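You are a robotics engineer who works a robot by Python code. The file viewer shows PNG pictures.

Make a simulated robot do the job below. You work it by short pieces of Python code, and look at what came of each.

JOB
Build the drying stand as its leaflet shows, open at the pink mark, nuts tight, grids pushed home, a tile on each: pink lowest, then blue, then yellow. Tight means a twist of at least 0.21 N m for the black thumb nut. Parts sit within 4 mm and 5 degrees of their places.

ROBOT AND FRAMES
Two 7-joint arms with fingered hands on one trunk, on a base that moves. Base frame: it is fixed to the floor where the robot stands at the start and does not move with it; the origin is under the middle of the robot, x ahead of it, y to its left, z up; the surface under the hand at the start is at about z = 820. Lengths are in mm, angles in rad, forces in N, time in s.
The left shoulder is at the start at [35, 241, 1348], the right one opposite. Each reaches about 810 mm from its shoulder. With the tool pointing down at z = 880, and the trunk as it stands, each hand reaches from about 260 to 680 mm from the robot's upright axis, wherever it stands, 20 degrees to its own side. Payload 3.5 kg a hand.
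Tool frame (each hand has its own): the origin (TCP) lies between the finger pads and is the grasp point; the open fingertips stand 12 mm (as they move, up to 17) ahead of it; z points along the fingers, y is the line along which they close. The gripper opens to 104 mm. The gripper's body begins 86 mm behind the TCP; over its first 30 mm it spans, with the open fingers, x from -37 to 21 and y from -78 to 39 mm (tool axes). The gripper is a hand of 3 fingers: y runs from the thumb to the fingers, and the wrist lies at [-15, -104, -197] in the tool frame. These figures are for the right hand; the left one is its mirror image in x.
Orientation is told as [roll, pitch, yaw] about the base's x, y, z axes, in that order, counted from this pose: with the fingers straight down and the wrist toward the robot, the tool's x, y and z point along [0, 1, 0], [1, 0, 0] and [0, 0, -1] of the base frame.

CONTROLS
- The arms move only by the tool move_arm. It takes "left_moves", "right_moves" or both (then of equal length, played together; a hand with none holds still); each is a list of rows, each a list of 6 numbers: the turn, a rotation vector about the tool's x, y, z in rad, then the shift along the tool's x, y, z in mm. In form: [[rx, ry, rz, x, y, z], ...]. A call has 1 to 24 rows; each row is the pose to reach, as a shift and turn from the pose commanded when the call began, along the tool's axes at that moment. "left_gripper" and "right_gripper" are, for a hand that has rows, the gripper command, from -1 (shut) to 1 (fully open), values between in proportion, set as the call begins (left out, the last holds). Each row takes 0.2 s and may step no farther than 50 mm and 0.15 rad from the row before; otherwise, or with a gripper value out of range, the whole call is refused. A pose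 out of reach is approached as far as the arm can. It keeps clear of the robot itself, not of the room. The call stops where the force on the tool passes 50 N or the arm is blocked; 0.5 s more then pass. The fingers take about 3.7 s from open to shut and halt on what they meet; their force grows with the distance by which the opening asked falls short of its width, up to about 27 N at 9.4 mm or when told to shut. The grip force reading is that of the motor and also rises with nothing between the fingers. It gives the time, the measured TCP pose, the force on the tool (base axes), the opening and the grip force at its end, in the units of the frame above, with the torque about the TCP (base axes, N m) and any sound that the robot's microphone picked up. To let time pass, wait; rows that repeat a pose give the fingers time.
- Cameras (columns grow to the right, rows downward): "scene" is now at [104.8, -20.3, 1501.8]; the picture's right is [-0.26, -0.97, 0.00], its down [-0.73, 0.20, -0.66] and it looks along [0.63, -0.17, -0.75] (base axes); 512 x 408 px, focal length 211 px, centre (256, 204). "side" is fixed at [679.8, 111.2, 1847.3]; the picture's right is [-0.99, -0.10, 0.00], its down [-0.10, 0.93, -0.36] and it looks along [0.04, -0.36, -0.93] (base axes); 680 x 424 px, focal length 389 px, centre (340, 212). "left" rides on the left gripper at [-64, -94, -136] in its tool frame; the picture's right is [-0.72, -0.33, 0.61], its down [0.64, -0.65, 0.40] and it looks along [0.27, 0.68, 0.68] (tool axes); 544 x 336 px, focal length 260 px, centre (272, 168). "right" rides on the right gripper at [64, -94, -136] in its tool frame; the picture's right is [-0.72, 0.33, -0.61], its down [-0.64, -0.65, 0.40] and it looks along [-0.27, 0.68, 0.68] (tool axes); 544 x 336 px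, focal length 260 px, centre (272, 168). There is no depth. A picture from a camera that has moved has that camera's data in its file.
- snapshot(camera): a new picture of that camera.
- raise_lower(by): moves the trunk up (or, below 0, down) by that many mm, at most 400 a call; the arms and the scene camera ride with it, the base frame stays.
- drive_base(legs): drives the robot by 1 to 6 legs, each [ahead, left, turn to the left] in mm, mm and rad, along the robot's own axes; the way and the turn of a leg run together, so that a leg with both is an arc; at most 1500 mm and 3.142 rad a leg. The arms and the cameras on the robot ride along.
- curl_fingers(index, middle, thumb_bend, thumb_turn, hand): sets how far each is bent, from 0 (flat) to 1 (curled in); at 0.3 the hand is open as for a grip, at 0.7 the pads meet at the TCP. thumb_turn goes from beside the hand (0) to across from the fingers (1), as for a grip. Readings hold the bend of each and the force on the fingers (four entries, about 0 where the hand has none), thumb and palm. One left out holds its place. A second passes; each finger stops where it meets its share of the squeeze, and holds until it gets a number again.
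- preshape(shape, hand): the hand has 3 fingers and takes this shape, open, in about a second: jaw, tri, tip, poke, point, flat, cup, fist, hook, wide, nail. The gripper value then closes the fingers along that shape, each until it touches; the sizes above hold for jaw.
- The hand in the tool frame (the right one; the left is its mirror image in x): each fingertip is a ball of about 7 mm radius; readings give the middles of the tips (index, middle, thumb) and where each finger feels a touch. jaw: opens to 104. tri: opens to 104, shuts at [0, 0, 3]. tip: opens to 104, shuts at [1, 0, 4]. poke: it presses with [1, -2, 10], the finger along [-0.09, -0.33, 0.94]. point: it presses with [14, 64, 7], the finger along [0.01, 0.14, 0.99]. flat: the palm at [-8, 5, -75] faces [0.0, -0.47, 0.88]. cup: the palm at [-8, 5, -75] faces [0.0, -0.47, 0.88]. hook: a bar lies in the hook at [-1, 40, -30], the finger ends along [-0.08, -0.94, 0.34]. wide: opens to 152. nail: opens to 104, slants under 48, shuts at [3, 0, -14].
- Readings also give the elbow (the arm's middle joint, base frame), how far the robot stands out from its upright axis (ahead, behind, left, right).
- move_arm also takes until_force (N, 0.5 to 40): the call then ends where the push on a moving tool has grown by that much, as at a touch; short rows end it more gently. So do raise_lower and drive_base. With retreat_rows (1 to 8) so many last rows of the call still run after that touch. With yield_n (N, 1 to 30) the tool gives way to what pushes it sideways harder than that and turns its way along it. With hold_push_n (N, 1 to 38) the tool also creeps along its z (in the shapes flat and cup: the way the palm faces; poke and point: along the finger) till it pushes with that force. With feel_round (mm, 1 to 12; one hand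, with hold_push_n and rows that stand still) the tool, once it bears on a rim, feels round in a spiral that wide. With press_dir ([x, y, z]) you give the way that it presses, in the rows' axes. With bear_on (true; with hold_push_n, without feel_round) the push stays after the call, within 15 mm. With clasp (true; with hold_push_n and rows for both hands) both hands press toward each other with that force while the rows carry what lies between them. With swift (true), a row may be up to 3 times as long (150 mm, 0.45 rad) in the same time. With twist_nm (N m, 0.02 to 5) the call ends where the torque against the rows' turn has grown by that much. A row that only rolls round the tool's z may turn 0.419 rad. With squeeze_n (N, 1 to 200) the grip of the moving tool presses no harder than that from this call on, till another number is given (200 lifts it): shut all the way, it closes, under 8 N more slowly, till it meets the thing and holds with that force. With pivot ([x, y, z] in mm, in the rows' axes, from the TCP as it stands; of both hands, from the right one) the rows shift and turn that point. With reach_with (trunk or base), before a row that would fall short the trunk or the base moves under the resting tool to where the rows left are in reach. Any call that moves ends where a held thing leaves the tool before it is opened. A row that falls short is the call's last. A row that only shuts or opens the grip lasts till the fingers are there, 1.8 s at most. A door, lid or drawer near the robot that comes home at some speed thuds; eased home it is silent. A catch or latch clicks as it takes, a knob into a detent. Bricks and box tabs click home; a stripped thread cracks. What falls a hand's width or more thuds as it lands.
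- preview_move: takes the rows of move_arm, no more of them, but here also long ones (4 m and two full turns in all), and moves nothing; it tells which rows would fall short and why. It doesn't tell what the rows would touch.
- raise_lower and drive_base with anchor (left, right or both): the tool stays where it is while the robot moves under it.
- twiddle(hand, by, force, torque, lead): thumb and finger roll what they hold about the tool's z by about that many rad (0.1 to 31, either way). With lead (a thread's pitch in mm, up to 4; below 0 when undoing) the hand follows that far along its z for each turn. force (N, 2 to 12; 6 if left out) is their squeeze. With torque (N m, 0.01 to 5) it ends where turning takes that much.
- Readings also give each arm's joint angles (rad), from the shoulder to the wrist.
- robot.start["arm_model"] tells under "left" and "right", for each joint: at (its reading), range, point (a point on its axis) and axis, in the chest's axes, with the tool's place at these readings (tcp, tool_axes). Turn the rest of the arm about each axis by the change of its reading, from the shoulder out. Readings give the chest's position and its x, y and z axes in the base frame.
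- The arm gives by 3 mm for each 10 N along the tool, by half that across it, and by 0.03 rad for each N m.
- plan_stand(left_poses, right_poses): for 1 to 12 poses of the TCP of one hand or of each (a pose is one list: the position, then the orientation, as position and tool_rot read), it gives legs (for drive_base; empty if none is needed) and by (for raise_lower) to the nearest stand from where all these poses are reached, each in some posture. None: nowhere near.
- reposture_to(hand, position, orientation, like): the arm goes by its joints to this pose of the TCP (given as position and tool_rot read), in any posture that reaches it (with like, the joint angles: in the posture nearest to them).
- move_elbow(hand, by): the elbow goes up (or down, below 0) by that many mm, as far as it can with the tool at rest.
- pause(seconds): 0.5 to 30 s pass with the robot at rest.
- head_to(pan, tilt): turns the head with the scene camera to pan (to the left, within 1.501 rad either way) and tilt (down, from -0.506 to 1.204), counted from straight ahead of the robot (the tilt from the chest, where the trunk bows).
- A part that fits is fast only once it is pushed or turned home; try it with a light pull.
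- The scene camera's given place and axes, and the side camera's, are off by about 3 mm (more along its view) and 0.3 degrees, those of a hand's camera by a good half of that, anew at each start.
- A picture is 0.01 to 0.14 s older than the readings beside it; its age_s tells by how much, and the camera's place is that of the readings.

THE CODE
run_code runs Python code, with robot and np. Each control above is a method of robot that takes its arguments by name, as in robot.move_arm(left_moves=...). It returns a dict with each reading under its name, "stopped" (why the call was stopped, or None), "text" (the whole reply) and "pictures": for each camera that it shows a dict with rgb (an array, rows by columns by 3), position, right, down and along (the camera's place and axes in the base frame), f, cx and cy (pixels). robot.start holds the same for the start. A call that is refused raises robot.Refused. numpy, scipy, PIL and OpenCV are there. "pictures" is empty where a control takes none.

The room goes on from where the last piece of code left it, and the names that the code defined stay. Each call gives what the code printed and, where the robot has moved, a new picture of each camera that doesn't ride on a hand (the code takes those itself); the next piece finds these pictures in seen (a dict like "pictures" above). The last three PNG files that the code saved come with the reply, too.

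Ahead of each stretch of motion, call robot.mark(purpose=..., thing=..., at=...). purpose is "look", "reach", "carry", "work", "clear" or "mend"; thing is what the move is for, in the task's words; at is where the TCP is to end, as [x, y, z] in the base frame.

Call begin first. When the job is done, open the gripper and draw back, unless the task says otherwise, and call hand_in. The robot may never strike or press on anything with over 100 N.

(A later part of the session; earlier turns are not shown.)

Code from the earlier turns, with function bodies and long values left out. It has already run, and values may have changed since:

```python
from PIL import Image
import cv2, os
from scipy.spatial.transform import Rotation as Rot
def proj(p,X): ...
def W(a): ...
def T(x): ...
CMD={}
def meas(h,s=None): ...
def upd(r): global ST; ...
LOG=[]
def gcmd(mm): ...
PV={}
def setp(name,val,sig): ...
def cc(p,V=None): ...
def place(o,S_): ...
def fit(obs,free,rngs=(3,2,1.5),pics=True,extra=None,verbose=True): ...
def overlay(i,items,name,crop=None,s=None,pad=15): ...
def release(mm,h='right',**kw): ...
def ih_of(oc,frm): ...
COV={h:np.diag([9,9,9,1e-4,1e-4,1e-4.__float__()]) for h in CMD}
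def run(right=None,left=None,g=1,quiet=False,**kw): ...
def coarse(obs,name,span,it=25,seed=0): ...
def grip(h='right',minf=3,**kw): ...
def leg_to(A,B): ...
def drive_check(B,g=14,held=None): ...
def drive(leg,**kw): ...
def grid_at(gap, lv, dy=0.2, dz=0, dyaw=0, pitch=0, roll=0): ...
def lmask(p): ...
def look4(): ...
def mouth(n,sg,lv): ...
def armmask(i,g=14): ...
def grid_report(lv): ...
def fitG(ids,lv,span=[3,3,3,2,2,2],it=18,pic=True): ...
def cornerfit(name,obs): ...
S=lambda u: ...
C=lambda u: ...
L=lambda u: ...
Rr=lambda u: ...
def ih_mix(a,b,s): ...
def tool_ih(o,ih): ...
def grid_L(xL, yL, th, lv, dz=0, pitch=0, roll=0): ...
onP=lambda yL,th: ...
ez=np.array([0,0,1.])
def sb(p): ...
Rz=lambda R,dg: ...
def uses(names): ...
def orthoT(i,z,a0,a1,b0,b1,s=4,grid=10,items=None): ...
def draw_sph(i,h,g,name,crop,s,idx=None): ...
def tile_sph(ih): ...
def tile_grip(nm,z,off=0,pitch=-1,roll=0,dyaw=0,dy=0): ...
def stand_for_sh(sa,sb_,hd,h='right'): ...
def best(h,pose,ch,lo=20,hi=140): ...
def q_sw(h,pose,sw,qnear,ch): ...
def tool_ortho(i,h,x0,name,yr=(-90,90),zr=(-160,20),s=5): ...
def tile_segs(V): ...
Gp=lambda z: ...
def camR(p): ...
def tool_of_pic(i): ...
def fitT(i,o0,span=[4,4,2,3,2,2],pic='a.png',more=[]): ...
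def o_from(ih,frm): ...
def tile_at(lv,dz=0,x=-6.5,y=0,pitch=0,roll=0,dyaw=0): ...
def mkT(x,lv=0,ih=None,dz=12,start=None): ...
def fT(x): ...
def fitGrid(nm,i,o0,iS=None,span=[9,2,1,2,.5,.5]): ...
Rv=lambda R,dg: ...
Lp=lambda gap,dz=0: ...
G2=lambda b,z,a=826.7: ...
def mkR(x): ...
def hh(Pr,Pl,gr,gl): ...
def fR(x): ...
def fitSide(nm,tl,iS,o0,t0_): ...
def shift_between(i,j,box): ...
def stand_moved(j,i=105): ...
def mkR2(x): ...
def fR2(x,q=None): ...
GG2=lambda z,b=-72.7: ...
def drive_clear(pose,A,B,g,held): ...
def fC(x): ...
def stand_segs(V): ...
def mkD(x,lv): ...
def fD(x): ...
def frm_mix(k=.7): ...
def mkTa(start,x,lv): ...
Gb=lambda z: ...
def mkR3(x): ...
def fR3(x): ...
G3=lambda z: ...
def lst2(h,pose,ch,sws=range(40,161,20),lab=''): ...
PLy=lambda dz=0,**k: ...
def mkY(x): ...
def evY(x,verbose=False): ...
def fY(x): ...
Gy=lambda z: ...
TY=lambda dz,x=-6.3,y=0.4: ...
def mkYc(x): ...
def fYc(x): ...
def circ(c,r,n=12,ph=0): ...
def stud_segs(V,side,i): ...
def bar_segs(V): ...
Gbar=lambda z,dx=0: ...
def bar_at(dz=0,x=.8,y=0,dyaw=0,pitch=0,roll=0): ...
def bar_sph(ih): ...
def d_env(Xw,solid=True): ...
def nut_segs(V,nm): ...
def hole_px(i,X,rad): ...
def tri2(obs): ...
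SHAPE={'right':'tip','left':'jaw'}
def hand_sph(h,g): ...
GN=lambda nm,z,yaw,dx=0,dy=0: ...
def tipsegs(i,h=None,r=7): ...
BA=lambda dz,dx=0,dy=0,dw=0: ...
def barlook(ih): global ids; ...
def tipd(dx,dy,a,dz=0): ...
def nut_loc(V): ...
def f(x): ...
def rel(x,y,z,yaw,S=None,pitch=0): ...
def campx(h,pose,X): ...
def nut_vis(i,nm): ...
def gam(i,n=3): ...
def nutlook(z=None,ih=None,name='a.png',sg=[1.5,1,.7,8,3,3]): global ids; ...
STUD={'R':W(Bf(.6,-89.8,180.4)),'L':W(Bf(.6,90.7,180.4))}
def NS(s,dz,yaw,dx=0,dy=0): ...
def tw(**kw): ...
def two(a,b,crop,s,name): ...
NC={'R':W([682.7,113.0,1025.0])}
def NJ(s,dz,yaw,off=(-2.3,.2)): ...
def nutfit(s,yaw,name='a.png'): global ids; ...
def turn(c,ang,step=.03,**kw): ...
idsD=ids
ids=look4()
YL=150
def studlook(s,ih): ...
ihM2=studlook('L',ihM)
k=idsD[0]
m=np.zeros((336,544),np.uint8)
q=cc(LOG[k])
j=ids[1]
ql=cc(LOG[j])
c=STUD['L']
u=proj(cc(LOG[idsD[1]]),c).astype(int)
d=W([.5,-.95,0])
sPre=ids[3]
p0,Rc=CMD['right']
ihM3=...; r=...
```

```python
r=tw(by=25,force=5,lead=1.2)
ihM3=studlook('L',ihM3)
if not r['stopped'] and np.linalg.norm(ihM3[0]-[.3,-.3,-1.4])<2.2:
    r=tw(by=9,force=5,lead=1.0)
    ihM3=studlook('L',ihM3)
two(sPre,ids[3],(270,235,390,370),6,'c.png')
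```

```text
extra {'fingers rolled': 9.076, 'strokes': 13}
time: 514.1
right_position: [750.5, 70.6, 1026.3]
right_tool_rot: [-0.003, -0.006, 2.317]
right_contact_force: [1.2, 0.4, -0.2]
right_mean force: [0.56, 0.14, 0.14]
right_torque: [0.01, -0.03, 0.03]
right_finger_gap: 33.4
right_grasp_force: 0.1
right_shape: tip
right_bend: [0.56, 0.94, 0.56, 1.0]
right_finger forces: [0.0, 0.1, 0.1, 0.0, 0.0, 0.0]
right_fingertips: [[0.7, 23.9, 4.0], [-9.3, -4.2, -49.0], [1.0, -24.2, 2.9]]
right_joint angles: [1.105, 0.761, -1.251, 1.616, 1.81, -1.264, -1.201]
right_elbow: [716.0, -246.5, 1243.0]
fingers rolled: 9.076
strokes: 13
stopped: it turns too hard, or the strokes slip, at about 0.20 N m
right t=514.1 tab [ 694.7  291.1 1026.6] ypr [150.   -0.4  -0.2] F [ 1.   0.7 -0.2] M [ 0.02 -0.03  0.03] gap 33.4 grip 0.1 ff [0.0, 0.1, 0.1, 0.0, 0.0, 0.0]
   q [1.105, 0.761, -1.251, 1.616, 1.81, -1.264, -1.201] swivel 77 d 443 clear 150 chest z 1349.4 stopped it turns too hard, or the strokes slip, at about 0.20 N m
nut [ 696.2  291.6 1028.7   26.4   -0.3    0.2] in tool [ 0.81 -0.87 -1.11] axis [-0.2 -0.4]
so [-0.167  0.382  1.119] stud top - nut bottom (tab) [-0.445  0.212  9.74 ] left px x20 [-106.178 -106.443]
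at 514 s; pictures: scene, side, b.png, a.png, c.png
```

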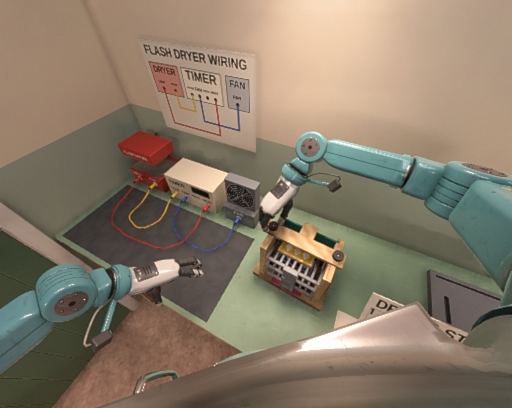

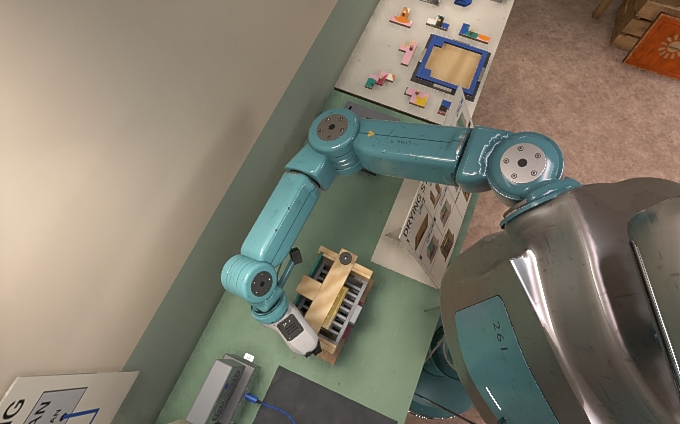

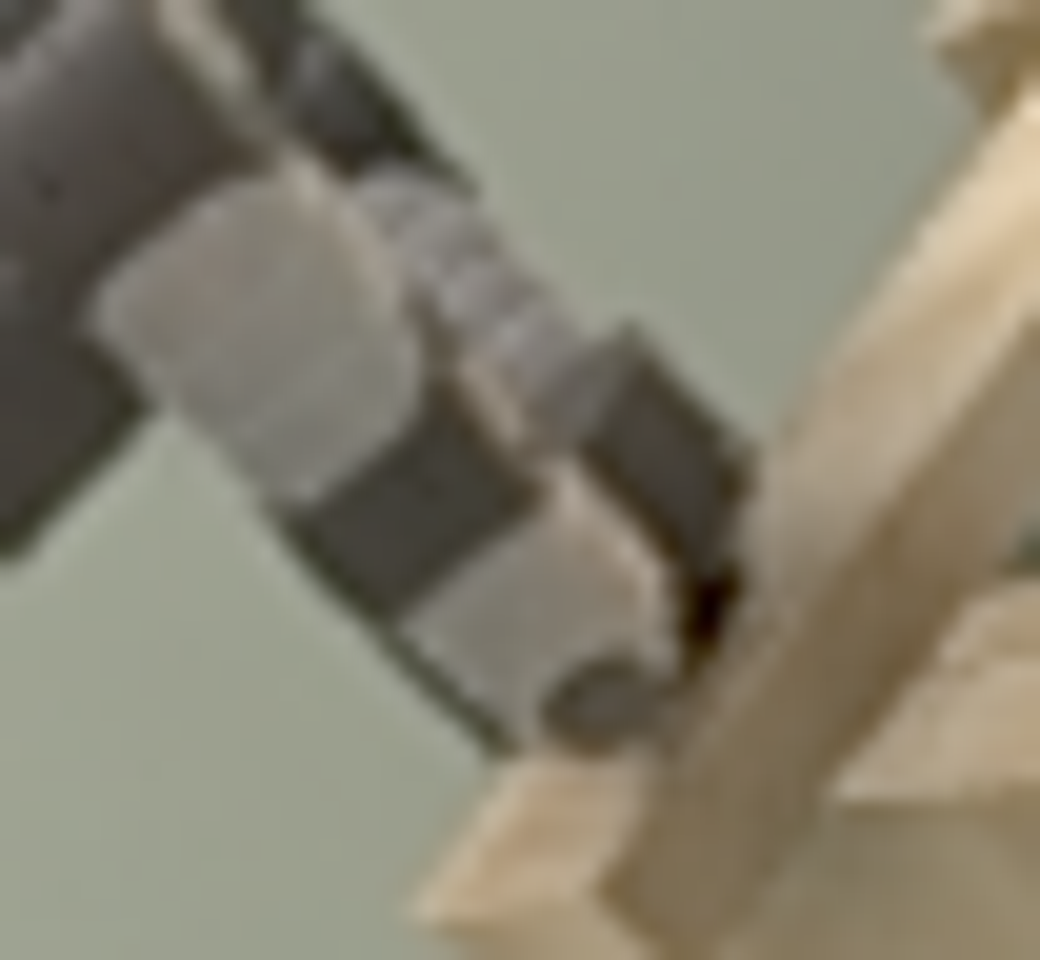

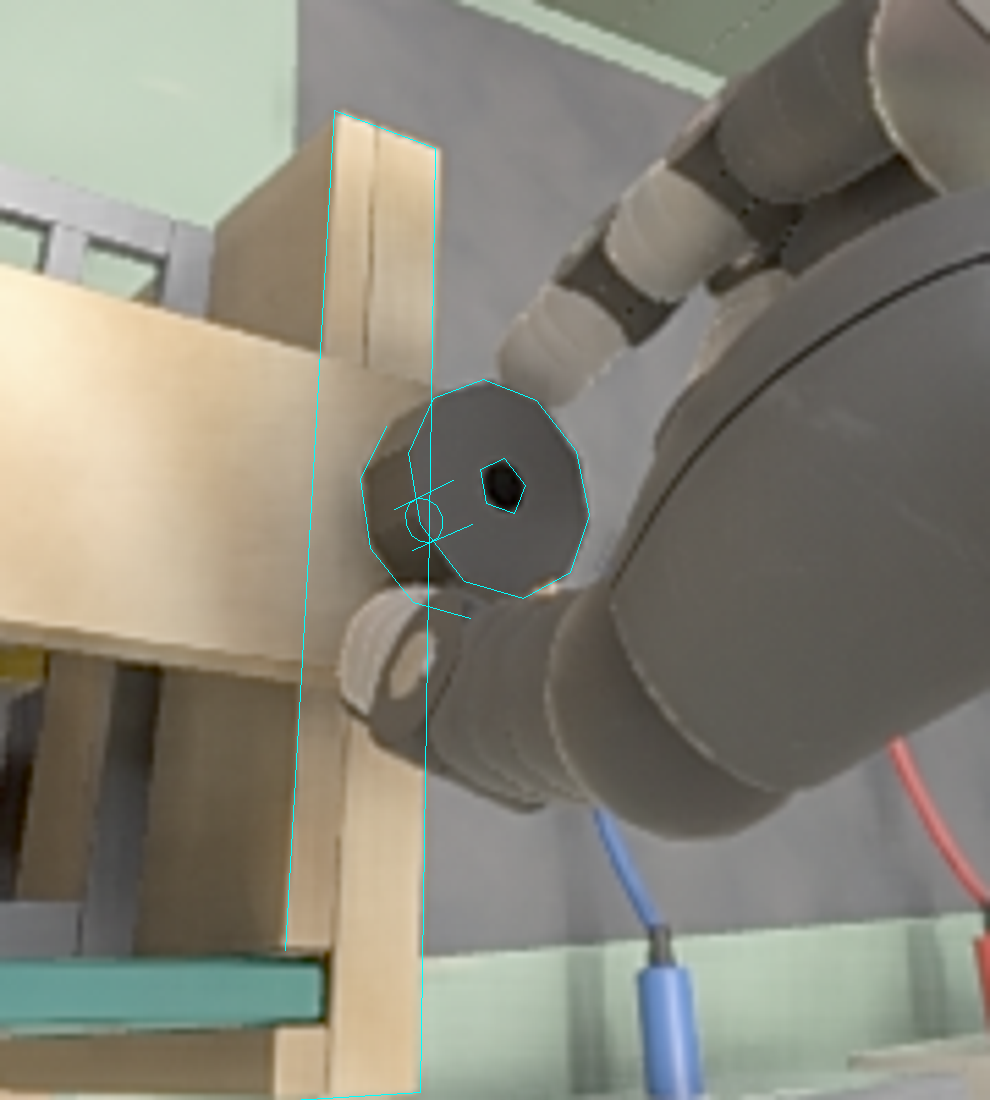

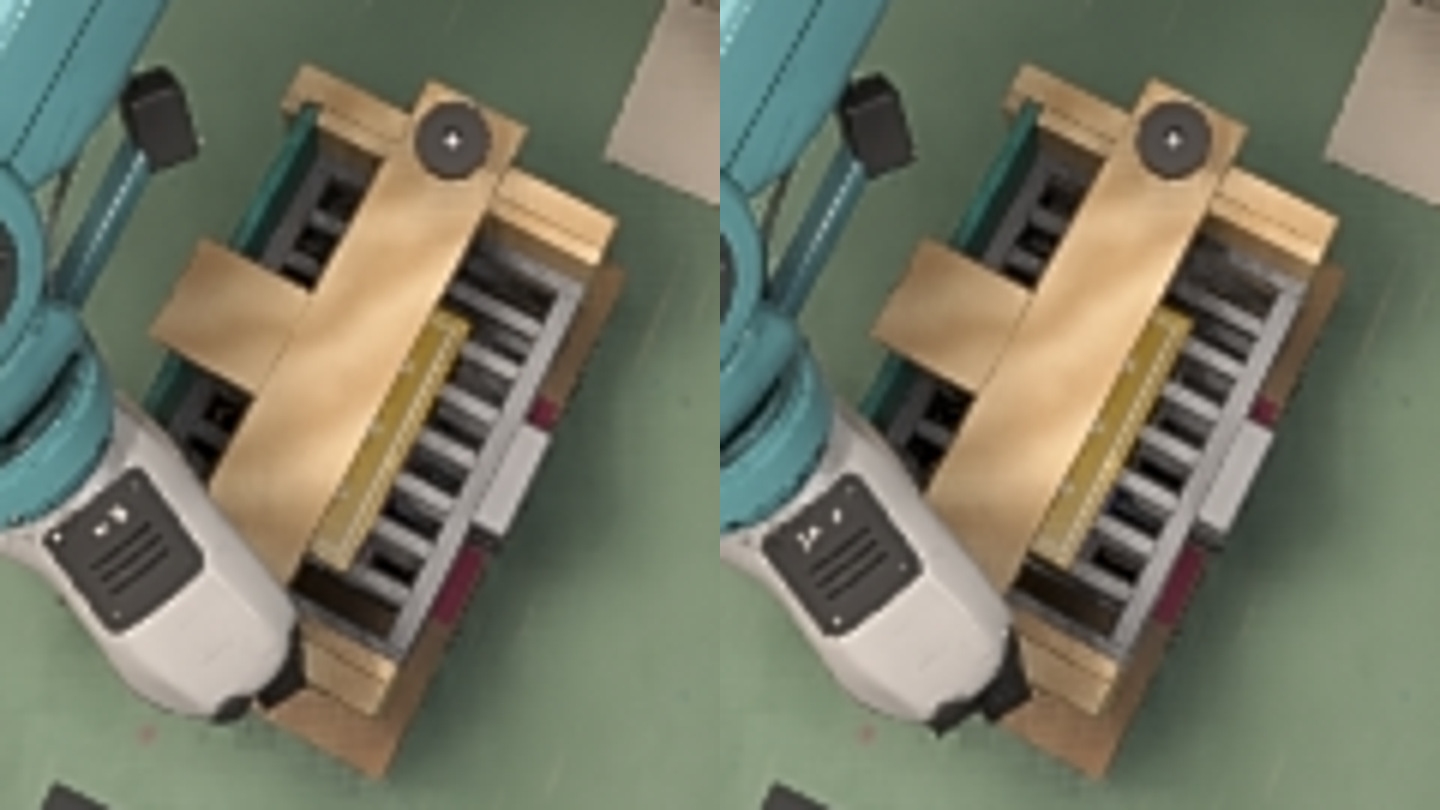

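```python
j=ids[1];gam(j,0) if 'raw' not in LOG[j] else None
def avg(cam,n=10): return np.mean([robot.snapshot(camera=cam)['pictures'][cam]['rgb'].astype(np.float32) for _ in range(n)],0)
A=avg('left');G=(255*(A/255)**.65).astype(np.uint8)
Image.fromarray(G).crop((200,0,300,90)).resize((1200,1080),Image.LANCZOS).save('a.png')
G2=(255*(LOG[idsD[1]]['rgb']/255)**.65).astype(np.uint8);Image.fromarray(G2).crop((200,0,300,90)).resize((1200,1080),Image.LANCZOS).save('b.png')
# nut top height with the nut held on the stud's axis, from the right camera
def nutz(k,s):
    sg=1 if s=='L' else -1;q=cc(LOG[k]);setp('so',[0,0,0],[2,2,1.2]);m=np.zeros((336,544),np.uint8)
    cv2.fillPoly(m,[(np.array([(150,740),(620,700),(700,540),(850,250),(2500,0),(2500,1150),(1000,1190),(500,1090),(170,920)])/9.167+[210,155]).astype(np.int32)],1);m0=m.copy()
    cv2.fillPoly(m,[proj(q,place(PV['bf'],[[-25,120*sg,0],[-25,0,0],[27,0,0],[27,120*sg,0]])).astype(np.int32)],1);LOG[k]['mask']=m
    fit([(k,'s%so'%s,[0,1,2,3])],['so'],rngs=(3,2,1.5,1),pics=False,verbose=False)
    frm=tool_of_pic(k);u=hole_px(k,frm[0]+frm[1]@[0,0,-1.3],8);c=W(PV['s%sf'%s][:3]+PV['so'])
    zs=np.arange(15,40,.05);e=np.array([proj(q,c+ez*z)-u for z in zs]);n=np.argmin((e**2).sum(1));LOG[k]['mask']=None
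    return round(zs[n],2),np.round(e[n],1).tolist()
for k in [k for k in range(350,len(LOG)) if LOG[k]['cam']=='right' and 'raw' in LOG[k]]:
    p=sb(tool_of_pic(k)[0])
    if abs(p[0])<6 and 178<p[2]<190: print(k,'L' if p[1]>0 else 'R',np.round(p,1),nutz(k,'L' if p[1]>0 else 'R'))
```

```text
350 R [  1.7 -89.4 189.4] (np.float64(29.25), [-0.0, -0.1])
354 R [  0.7 -89.2 188.4] (np.float64(29.3), [0.1, 0.1])
358 R [  1.4 -90.2 186.6] (np.float64(27.9), [-0.0, -0.1])
362 R [  1.3 -90.1 181.8] (np.float64(25.4), [0.0, 0.0])
370 R [ -0.8 -93.8 187.6] (np.float64(25.7), [0.0, 0.0])
374 R [ -1.3 -88.9 181.9] (np.float64(25.5), [0.1, 0.1])
378 R [ -1.3 -89.2 181.9] (np.float64(25.35), [0.1, 0.1])
382 R [ -0.3 -90.3 182.8] (np.float64(25.7), [0.1, 0.3])
386 R [  0.2 -89.6 182. ] (np.float64(25.6), [0.0, 0.1])
414 L [ -1.1  89.6 188.7] (np.float64(29.5), [-0.1, -0.3])
418 L [ -1.7  88.8 188. ] (np.float64(29.45), [-0.2, -0.4])
422 L [ -0.   90.6 185.4] (np.float64(27.35), [-0.2, -0.4])
426 L [  0.3  91.1 186.4] (np.float64(25.45), [-0.3, -0.6])
at 514 s; pictures: a.png, b.png
```

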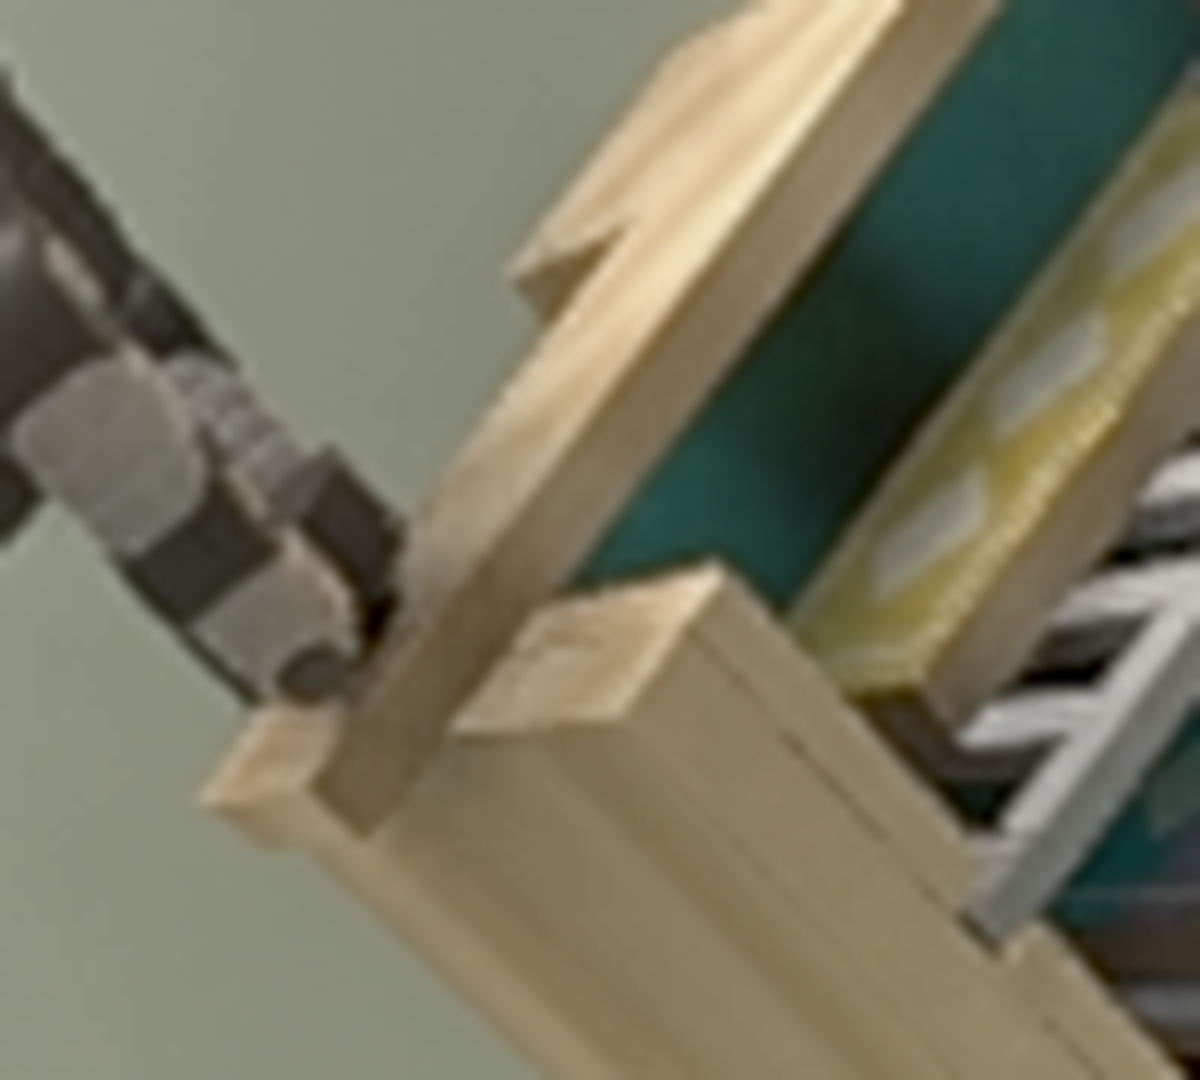

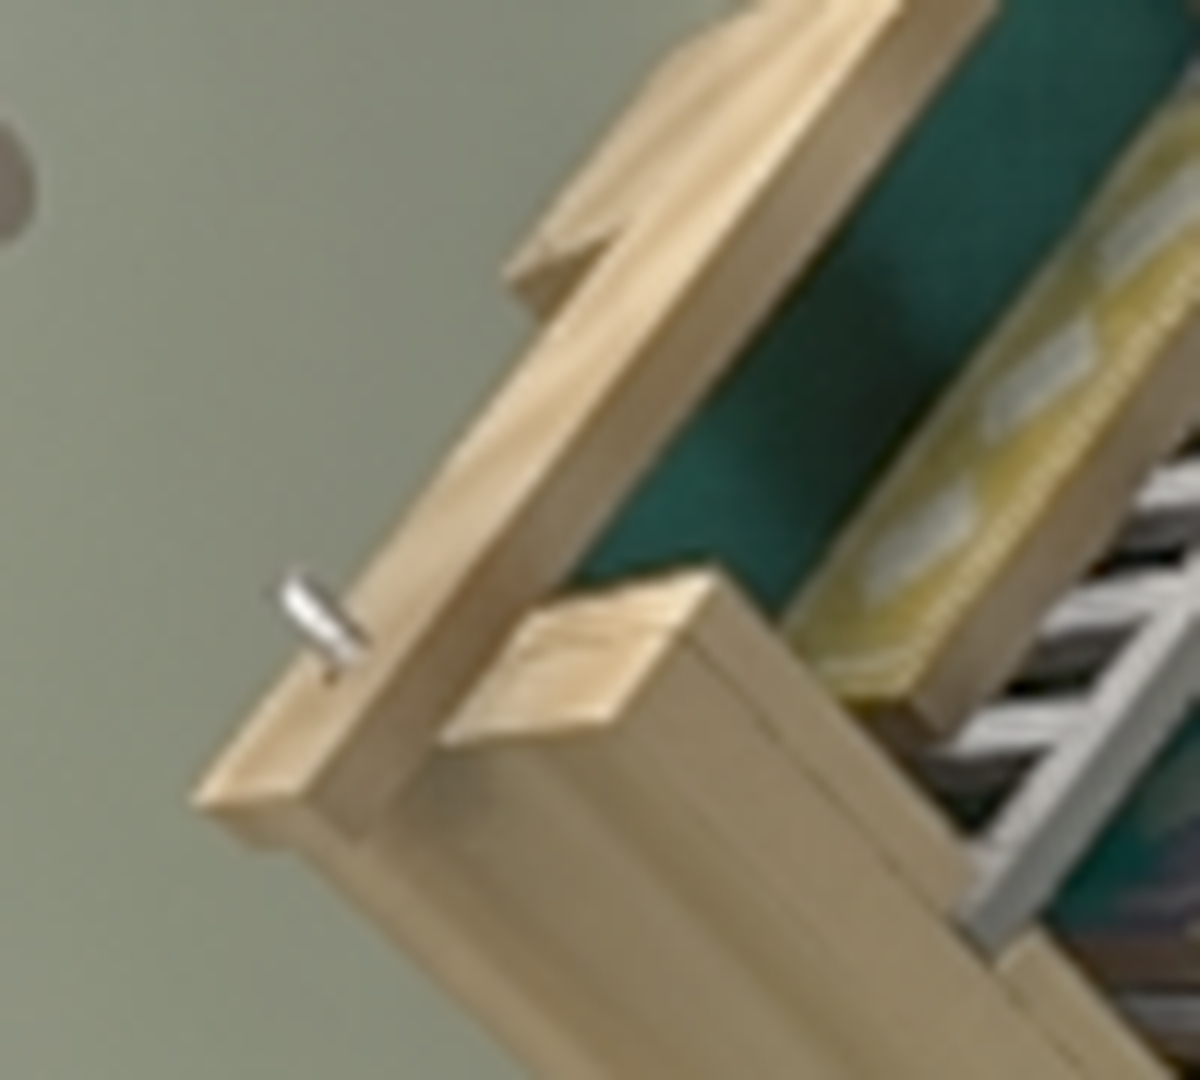

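```python
p0,Rc=CMD['right'];COV['right']=np.diag([2,2,2,6e-6,6e-6,1e-5])
NC['L']=p0+Rc@[.5,-.6,-.8]
print(T(NC['L']))
robot.mark(purpose='reach',thing='black thumb nut',at=[round(float(x)) for x in NJ('L',0,150)[0]])
NJL=lambda dz:(NC['L']+ez*(dz-1.3)-Rc@[-2.0,.2,0],Rc)
run(right=[(p0+ez*7,Rc),NJL(17),NJL(21)],g=0)
r=upd(robot.preshape(shape='jaw',hand='right'));SHAPE['right']='jaw'
r=run(right=[NJL(z) for z in (20,19,17.5,16,14.5,13,11,9,7,5.5,4,3)],right_gripper=gcmd(40),g=0);print(r['right_fingertips'])
def nutfit(s,yaw,name='a.png',sp=18):
    global ids
    ids=look4();i=ids[0];gam(i);frm=tool_of_pic(i);sg=1 if s=='L' else -1
    setp('so',[0,0,0],[2,2,1.2]);m=np.zeros((336,544),np.uint8);q=cc(LOG[i])
    cv2.fillPoly(m,[(np.array([(150,740),(620,700),(700,540),(850,250),(2500,0),(2500,1150),(1000,1250),(500,1150),(150,1020)])/9.167+[210,155]).astype(np.int32)],1);m0=m.copy()
    cv2.fillPoly(m,[proj(q,place(PV['bf'],[[-25,120*sg,0],[-25,0,0],[27,0,0],[27,120*sg,0]])).astype(np.int32)],1);LOG[i]['mask']=m
    fit([(i,'s%so'%s,[0,1,2,3])],['so'],rngs=(3,2,1.5,1),pics=False,verbose=False);LOG[i]['mask']=m0
    setp('NH',[*(PV['s%sf'%s][:3]+PV['so']+[0,0,24.5]),yaw,0,0],[2,2,.4,20,.3,.3])
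    coarse([(i,'NH',nut_vis(i,'NH'))],'NH',[2,2,.2,sp,.1,.1],it=10);fit([(i,'NH',nut_vis(i,'NH'))],['NH'],rngs=(2,1.5,1),pics=False,verbose=False)
    overlay(i,[('NH',nut_vis(i,'NH')),tipsegs(i)],name,crop=(210,155,330,275));t=ih_of(PV['NH'],frm)[0]
    print('so',np.round(PV['so'],1),'nut',np.round(PV['NH'],1),'flats at',round(PV['NH'][3]%36,1),'in tool',np.round(t,2));return t
t=nutfit('L',26.4)
```

```text
[ 695.002  290.388 1027.385]
right t=515.2 tab [ 695.6  289.3 1046.5] ypr [150.   -0.4  -0.1] F [0.4 0.  0.8] M [-0.   -0.02  0.  ] gap 34.3 grip 0.1 ff [0.1, 0.0, 0.0, 0.1, 0.0, 0.0]
   q [1.131, 0.778, -1.232, 1.646, 1.827, -1.295, -1.171] swivel 77 d 437 clear 156 chest z 1349.4 stopped None
right t=519.8 tab [ 693.   288.2 1029.3] ypr [150.1  -0.4  -0.2] F [-0.1  0.5  0.9] M [ 0.01 -0.02  0.01] gap 41.3 grip 0.0 ff [0.1, 0.0, 0.0, 0.0, 0.0, 0.0]
   q [1.1, 0.771, -1.241, 1.635, 1.808, -1.269, -1.192] swivel 77 d 439 clear 150 chest z 1349.4 stopped None
[[6.6, 27.3, 3.4], [-11.2, 27.9, 4.3], [-0.2, -27.7, 2.5]]
Traceback (most recent call last):
  File "code224", line 11, in nutfit
    ids=look4();i=ids[0];gam(i);frm=tool_of_pic(i);sg=1 if s=='L' else -1
  File "code83", line 16, in look4
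    a,b,c=look3();lmask(LOG[b]);return a,b,c,snap('side')['id']
          ~~~~~^^
  File "code35", line 15, in look3
    a=snap('right');handmask(a);b=snap('left');c=snap('scene');return a['id'],b['id'],c['id']
  File "code13", line 83, in snap
    p=avg(c,n);p['cam']=c;p['st']=dict(ST)
               ~^^^^^^^
IndexError: only integers, slices (`:`), ellipsis (`...`), numpy.newaxis (`None`) and integer or boolean arrays are valid indices
at 520 s; pictures: scene, side
```

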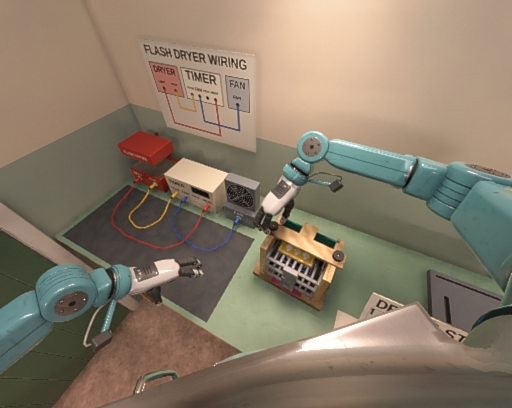

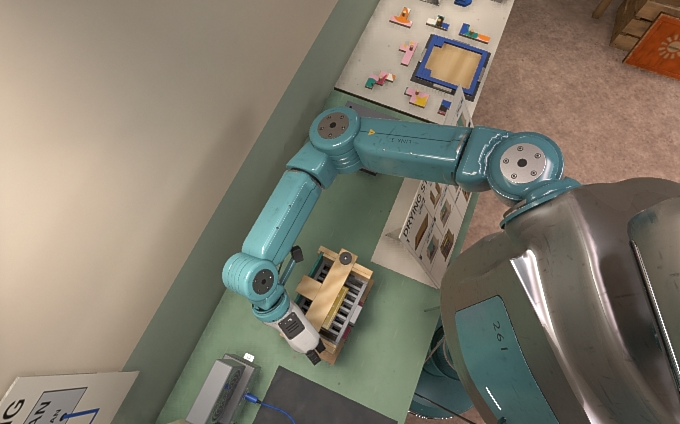

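```python
print({k:type(v) for k,v in LOG[400].items()})
def avg(c,n=4):
    ps=[robot.snapshot(camera=c)['pictures'][c] for _ in range(n)];p=dict(ps[-1])
    p['rgb']=np.round(np.mean([q['rgb'].astype(np.float32) for q in ps],0)).astype(np.uint8)
    for k in ('position','right','down','along'): p[k]=np.mean([np.array(q[k],float) for q in ps],0)
    return p
t=nutfit('L',26.4)
```

```text
{'position': <class 'numpy.ndarray'>, 'right': <class 'numpy.ndarray'>, 'down': <class 'numpy.ndarray'>, 'along': <class 'numpy.ndarray'>, 'f': <class 'float'>, 'cx': <class 'float'>, 'cy': <class 'float'>, 'age_s': <class 'float'>, 'rgb': <class 'numpy.ndarray'>, 'sd': <class 'numpy.float64'>, 'cam': <class 'str'>, 'st': <class 'dict'>, 'id': <class 'int'>}
coarse [-0.3  0.6 -0.  -7.2 -0.   0. ]
so [-1.2 -1.1 -0.2] nut [ 694.7  290.9 1026.2   22.1   -0.     0.1] flats at 22.1 in tool [-2.99  0.28  2.46]
at 520 s; pictures: a.png
```

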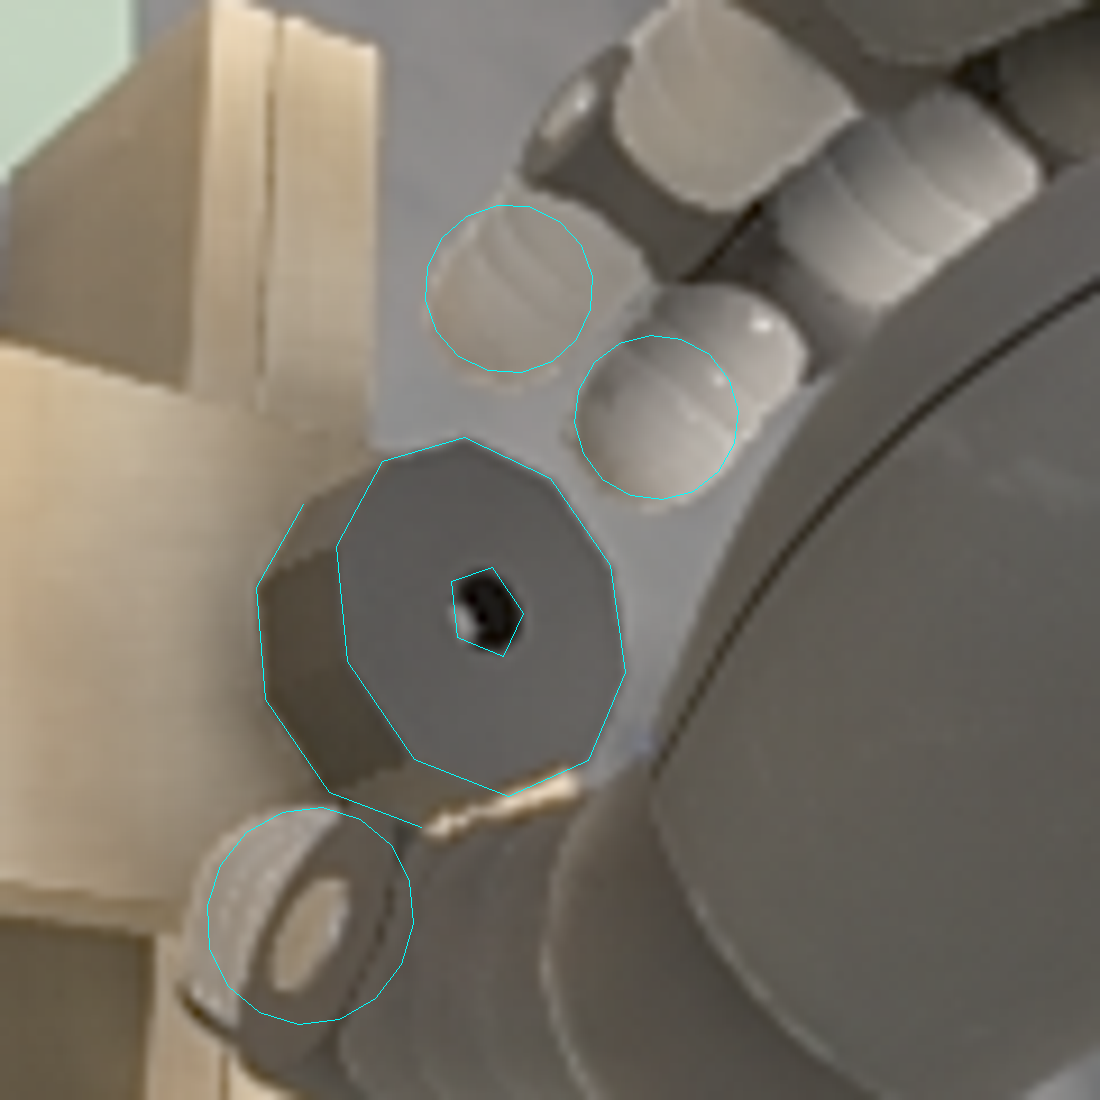

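```python
p0,Rc=CMD['right'];pc=p0+Rc@t;Rn=Rot.from_rotvec([0,0,-.04]).as_matrix()@Rc;pn=pc-Rn@[-1.7,-.1,-1.4]
r=run(right=[(p0+(pn-p0)*f_,Rot.from_rotvec([0,0,-.04*f_]).as_matrix()@Rc) for f_ in (.45,.8,1)],right_gripper=gcmd(32),g=0)
t=nutfit('L',22.1,sp=5)
if np.linalg.norm(t-[-1.7,-.1,-1.4])<1.6:
    robot.mark(purpose='work',thing='black thumb nut',at=[round(float(x)) for x in pn])
    r=grip('right',minf=6,squeeze_n=26)
    t=nutfit('L',22.1,sp=5)
```

```text
right t=520.8 tab [ 694.9  290.9 1026.2] ypr [147.8  -0.4  -0.2] F [-0.6  1.  -0.6] M [ 0.03 -0.   -0.04] gap 32.1 grip 0.2 ff [0.0, 0.0, 0.1, 0.1, 0.1, 0.1]
   q [1.091, 0.775, -1.239, 1.637, 1.794, -1.244, -1.164] swivel 77 d 439 clear 148 chest z 1349.4 stopped None
coarse [-0.3  0.8  0.1 -2.6  0.   0.1]
so [-1.3 -1.5  1. ] nut [ 694.6  290.5 1027.5   20.4    0.1    0.2] flats at 20.4 in tool [-0.79  0.83 -1.03]
right t=522.4 tab [ 695.1  290.3 1025.7] ypr [147.8  -0.5  -0.1] F [-0.5 -1.2  0.3] M [0.01 0.03 0.04] gap 19.2 grip 20.3 ff [10.2, 5.1, 0.0, 0.0, 17.1, 0.0]
   q [1.089, 0.777, -1.239, 1.635, 1.796, -1.244, -1.166] swivel 77 d 439 clear 148 chest z 1349.4 stopped None
   tips [[7.6, 16.8, 4.6], [-12.2, 15.9, 3.4], [-0.6, -16.5, 2.8]] touch [[3.8, 14.1, 3.9], [-8.2, 12.5, 3.9], [-0.2, -12.3, 3.0]]
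coarse [-0.1  0.5  0.1 -0.7 -0.   0.1]
so [-1.2 -1.6  1.2] nut [ 694.7  290.4 1027.5   22.2   -0.     0.1] flats at 22.2 in tool [-0.98  1.02 -1.14]
at 522 s; pictures: scene, side, a.png
```

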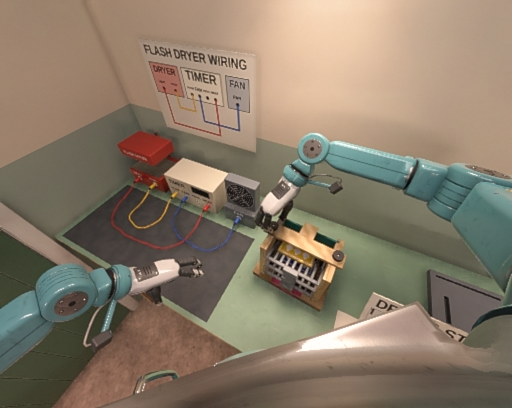

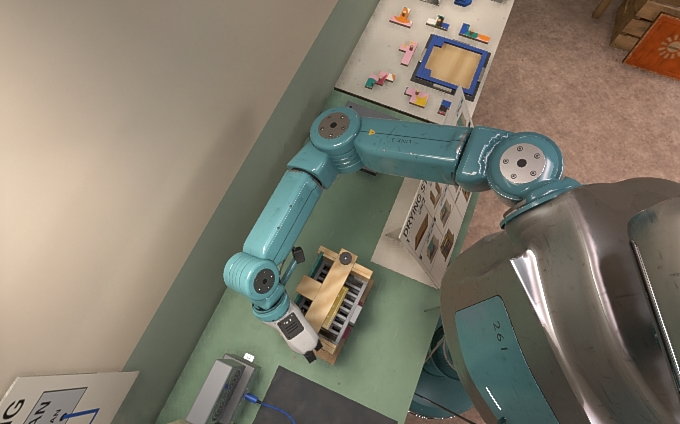

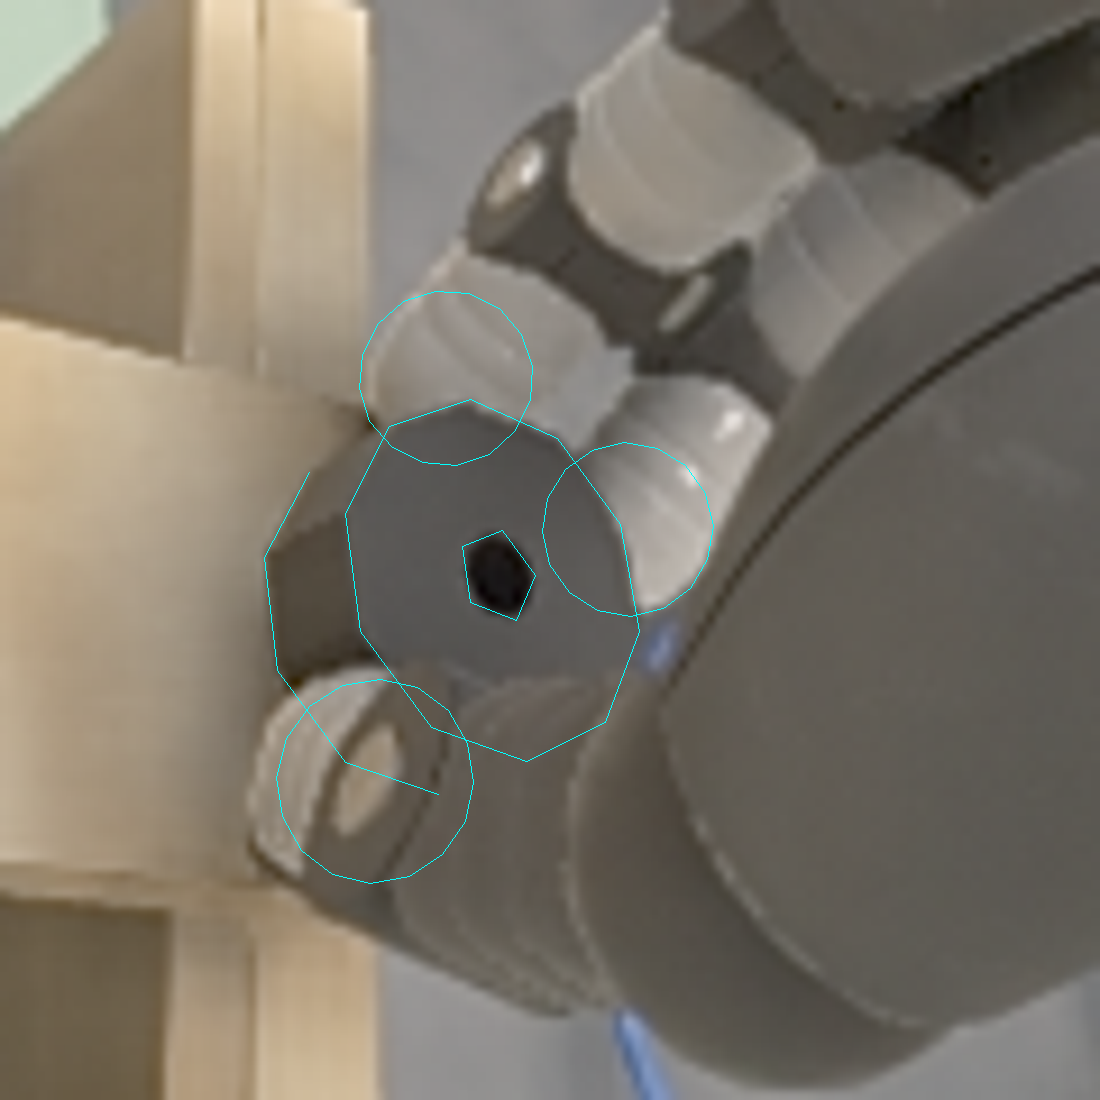

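```python
r=turn((-.7,.9),.36,twist_nm=.28)
t=nutfit('L',12,sp=12)
```

```text
right t=526.8 tab [ 694.7  291.6 1026.4] ypr [129.8  -0.4  -0.2] F [ 1.7  3.4 -0.2] M [-0.01 -0.    0.19] gap 16.6 grip 26.0 ff [18.4, 6.4, 0.1, 0.0, 24.7, 0.1]
   q [1.044, 0.867, -1.229, 1.791, 1.651, -1.052, -0.808] swivel 78 d 408 clear 147 chest z 1349.4 stopped stopped in row 12 (right hand): the torque grew by the amount asked; the commanded pose is now the measured one
   tips [[4.6, 17.7, 3.8], [-11.2, 15.4, 2.7], [2.1, -17.8, 2.7]] [[5.0, 13.7, 4.1], [-8.6, 11.0, 3.3], [2.7, -12.2, 3.6]] []
coarse [ -0.1  -0.1  -0.  -10.   -0.    0.1]
so [-1.9 -1.  -0.7] nut [ 694.2  290.3 1025.5    7.2   -0.     0.1] flats at 7.2 in tool [ 0.32  0.71 -0.82]
at 527 s; pictures: scene, side, a.png
```

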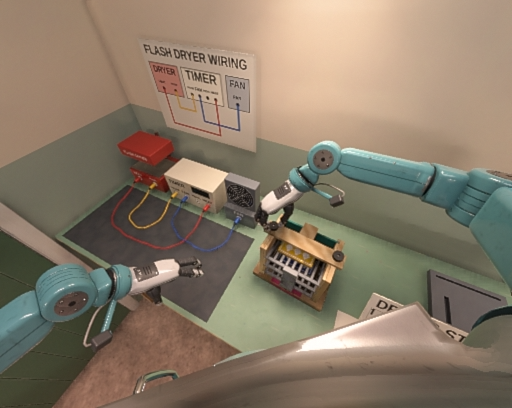

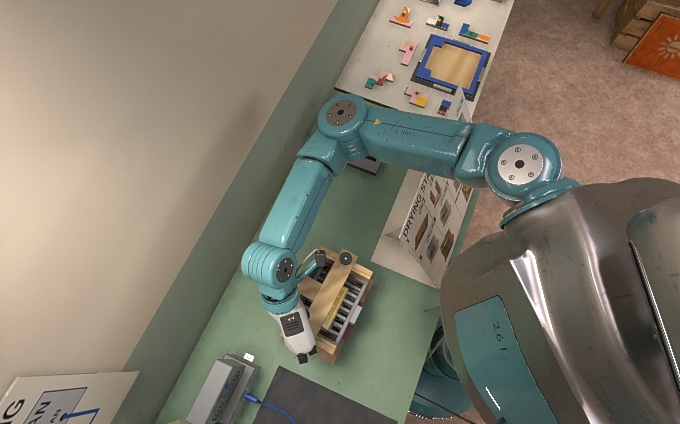

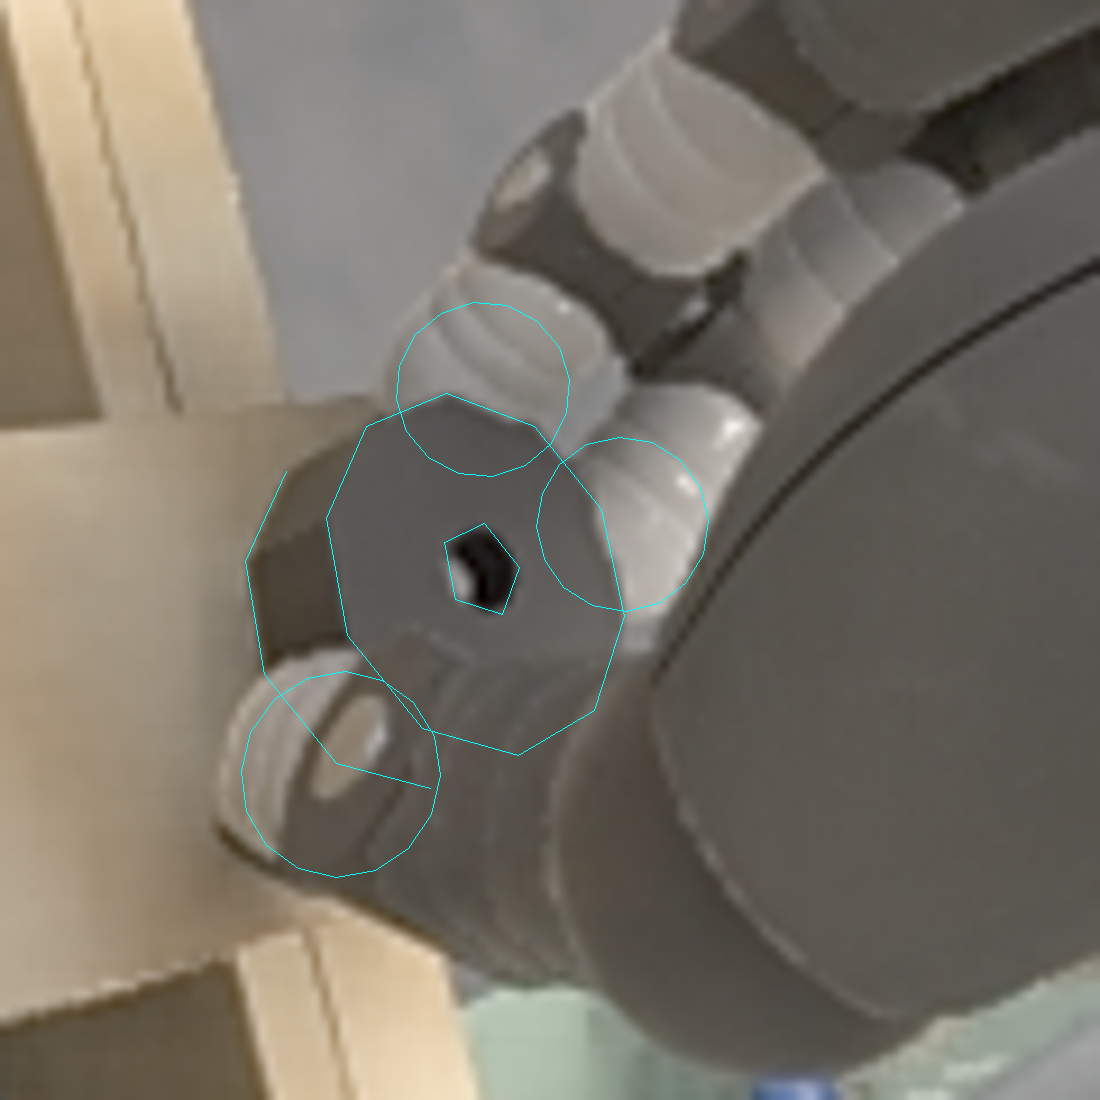

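```python
p0,Rc=CMD['right'];pc=p0+Rc@[.3,.7,0];P=[]
for f_ in (.33,.66,1):
    Q=Rot.from_rotvec([0,0,-.08*f_]).as_matrix();P.append((pc+Q@(p0-pc)+W([.2,.45,0])*f_,Q@Rc))
r=run(right=P,g=0);print(r['right_fingertips'],[l for l in r['text'].split('\n') if 'sound' in l or 'heard' in l])
t=nutfit('L',4,sp=5)
two(sPre,ids[3],(270,235,390,370),6,'c.png')
```

```text
right t=527.9 tab [ 695.4  291.4 1026.1] ypr [125.4  -0.4  -0.2] F [1.4 1.  0.1] M [ 0.01 -0.03  0.23] gap 17.3 grip 26.5 ff [18.1, 7.3, 0.0, 0.0, 26.4, 0.0]
   q [1.035, 0.887, -1.23, 1.824, 1.602, -1.012, -0.71] swivel 79 d 401 clear 147 chest z 1349.4 stopped None
[[5.7, 18.1, 3.8], [-10.7, 16.1, 3.1], [1.4, -16.8, 2.8]] []
coarse [-0.1 -0.  -0.  -1.5 -0.1  0.1]
so [-1.4 -0.5  0.2] nut [ 694.6  291.  1026.5    6.4   -0.     0.1] flats at 6.4 in tool [ 0.62  0.95 -0.79]
at 528 s; pictures: scene, side, a.png, c.png
```

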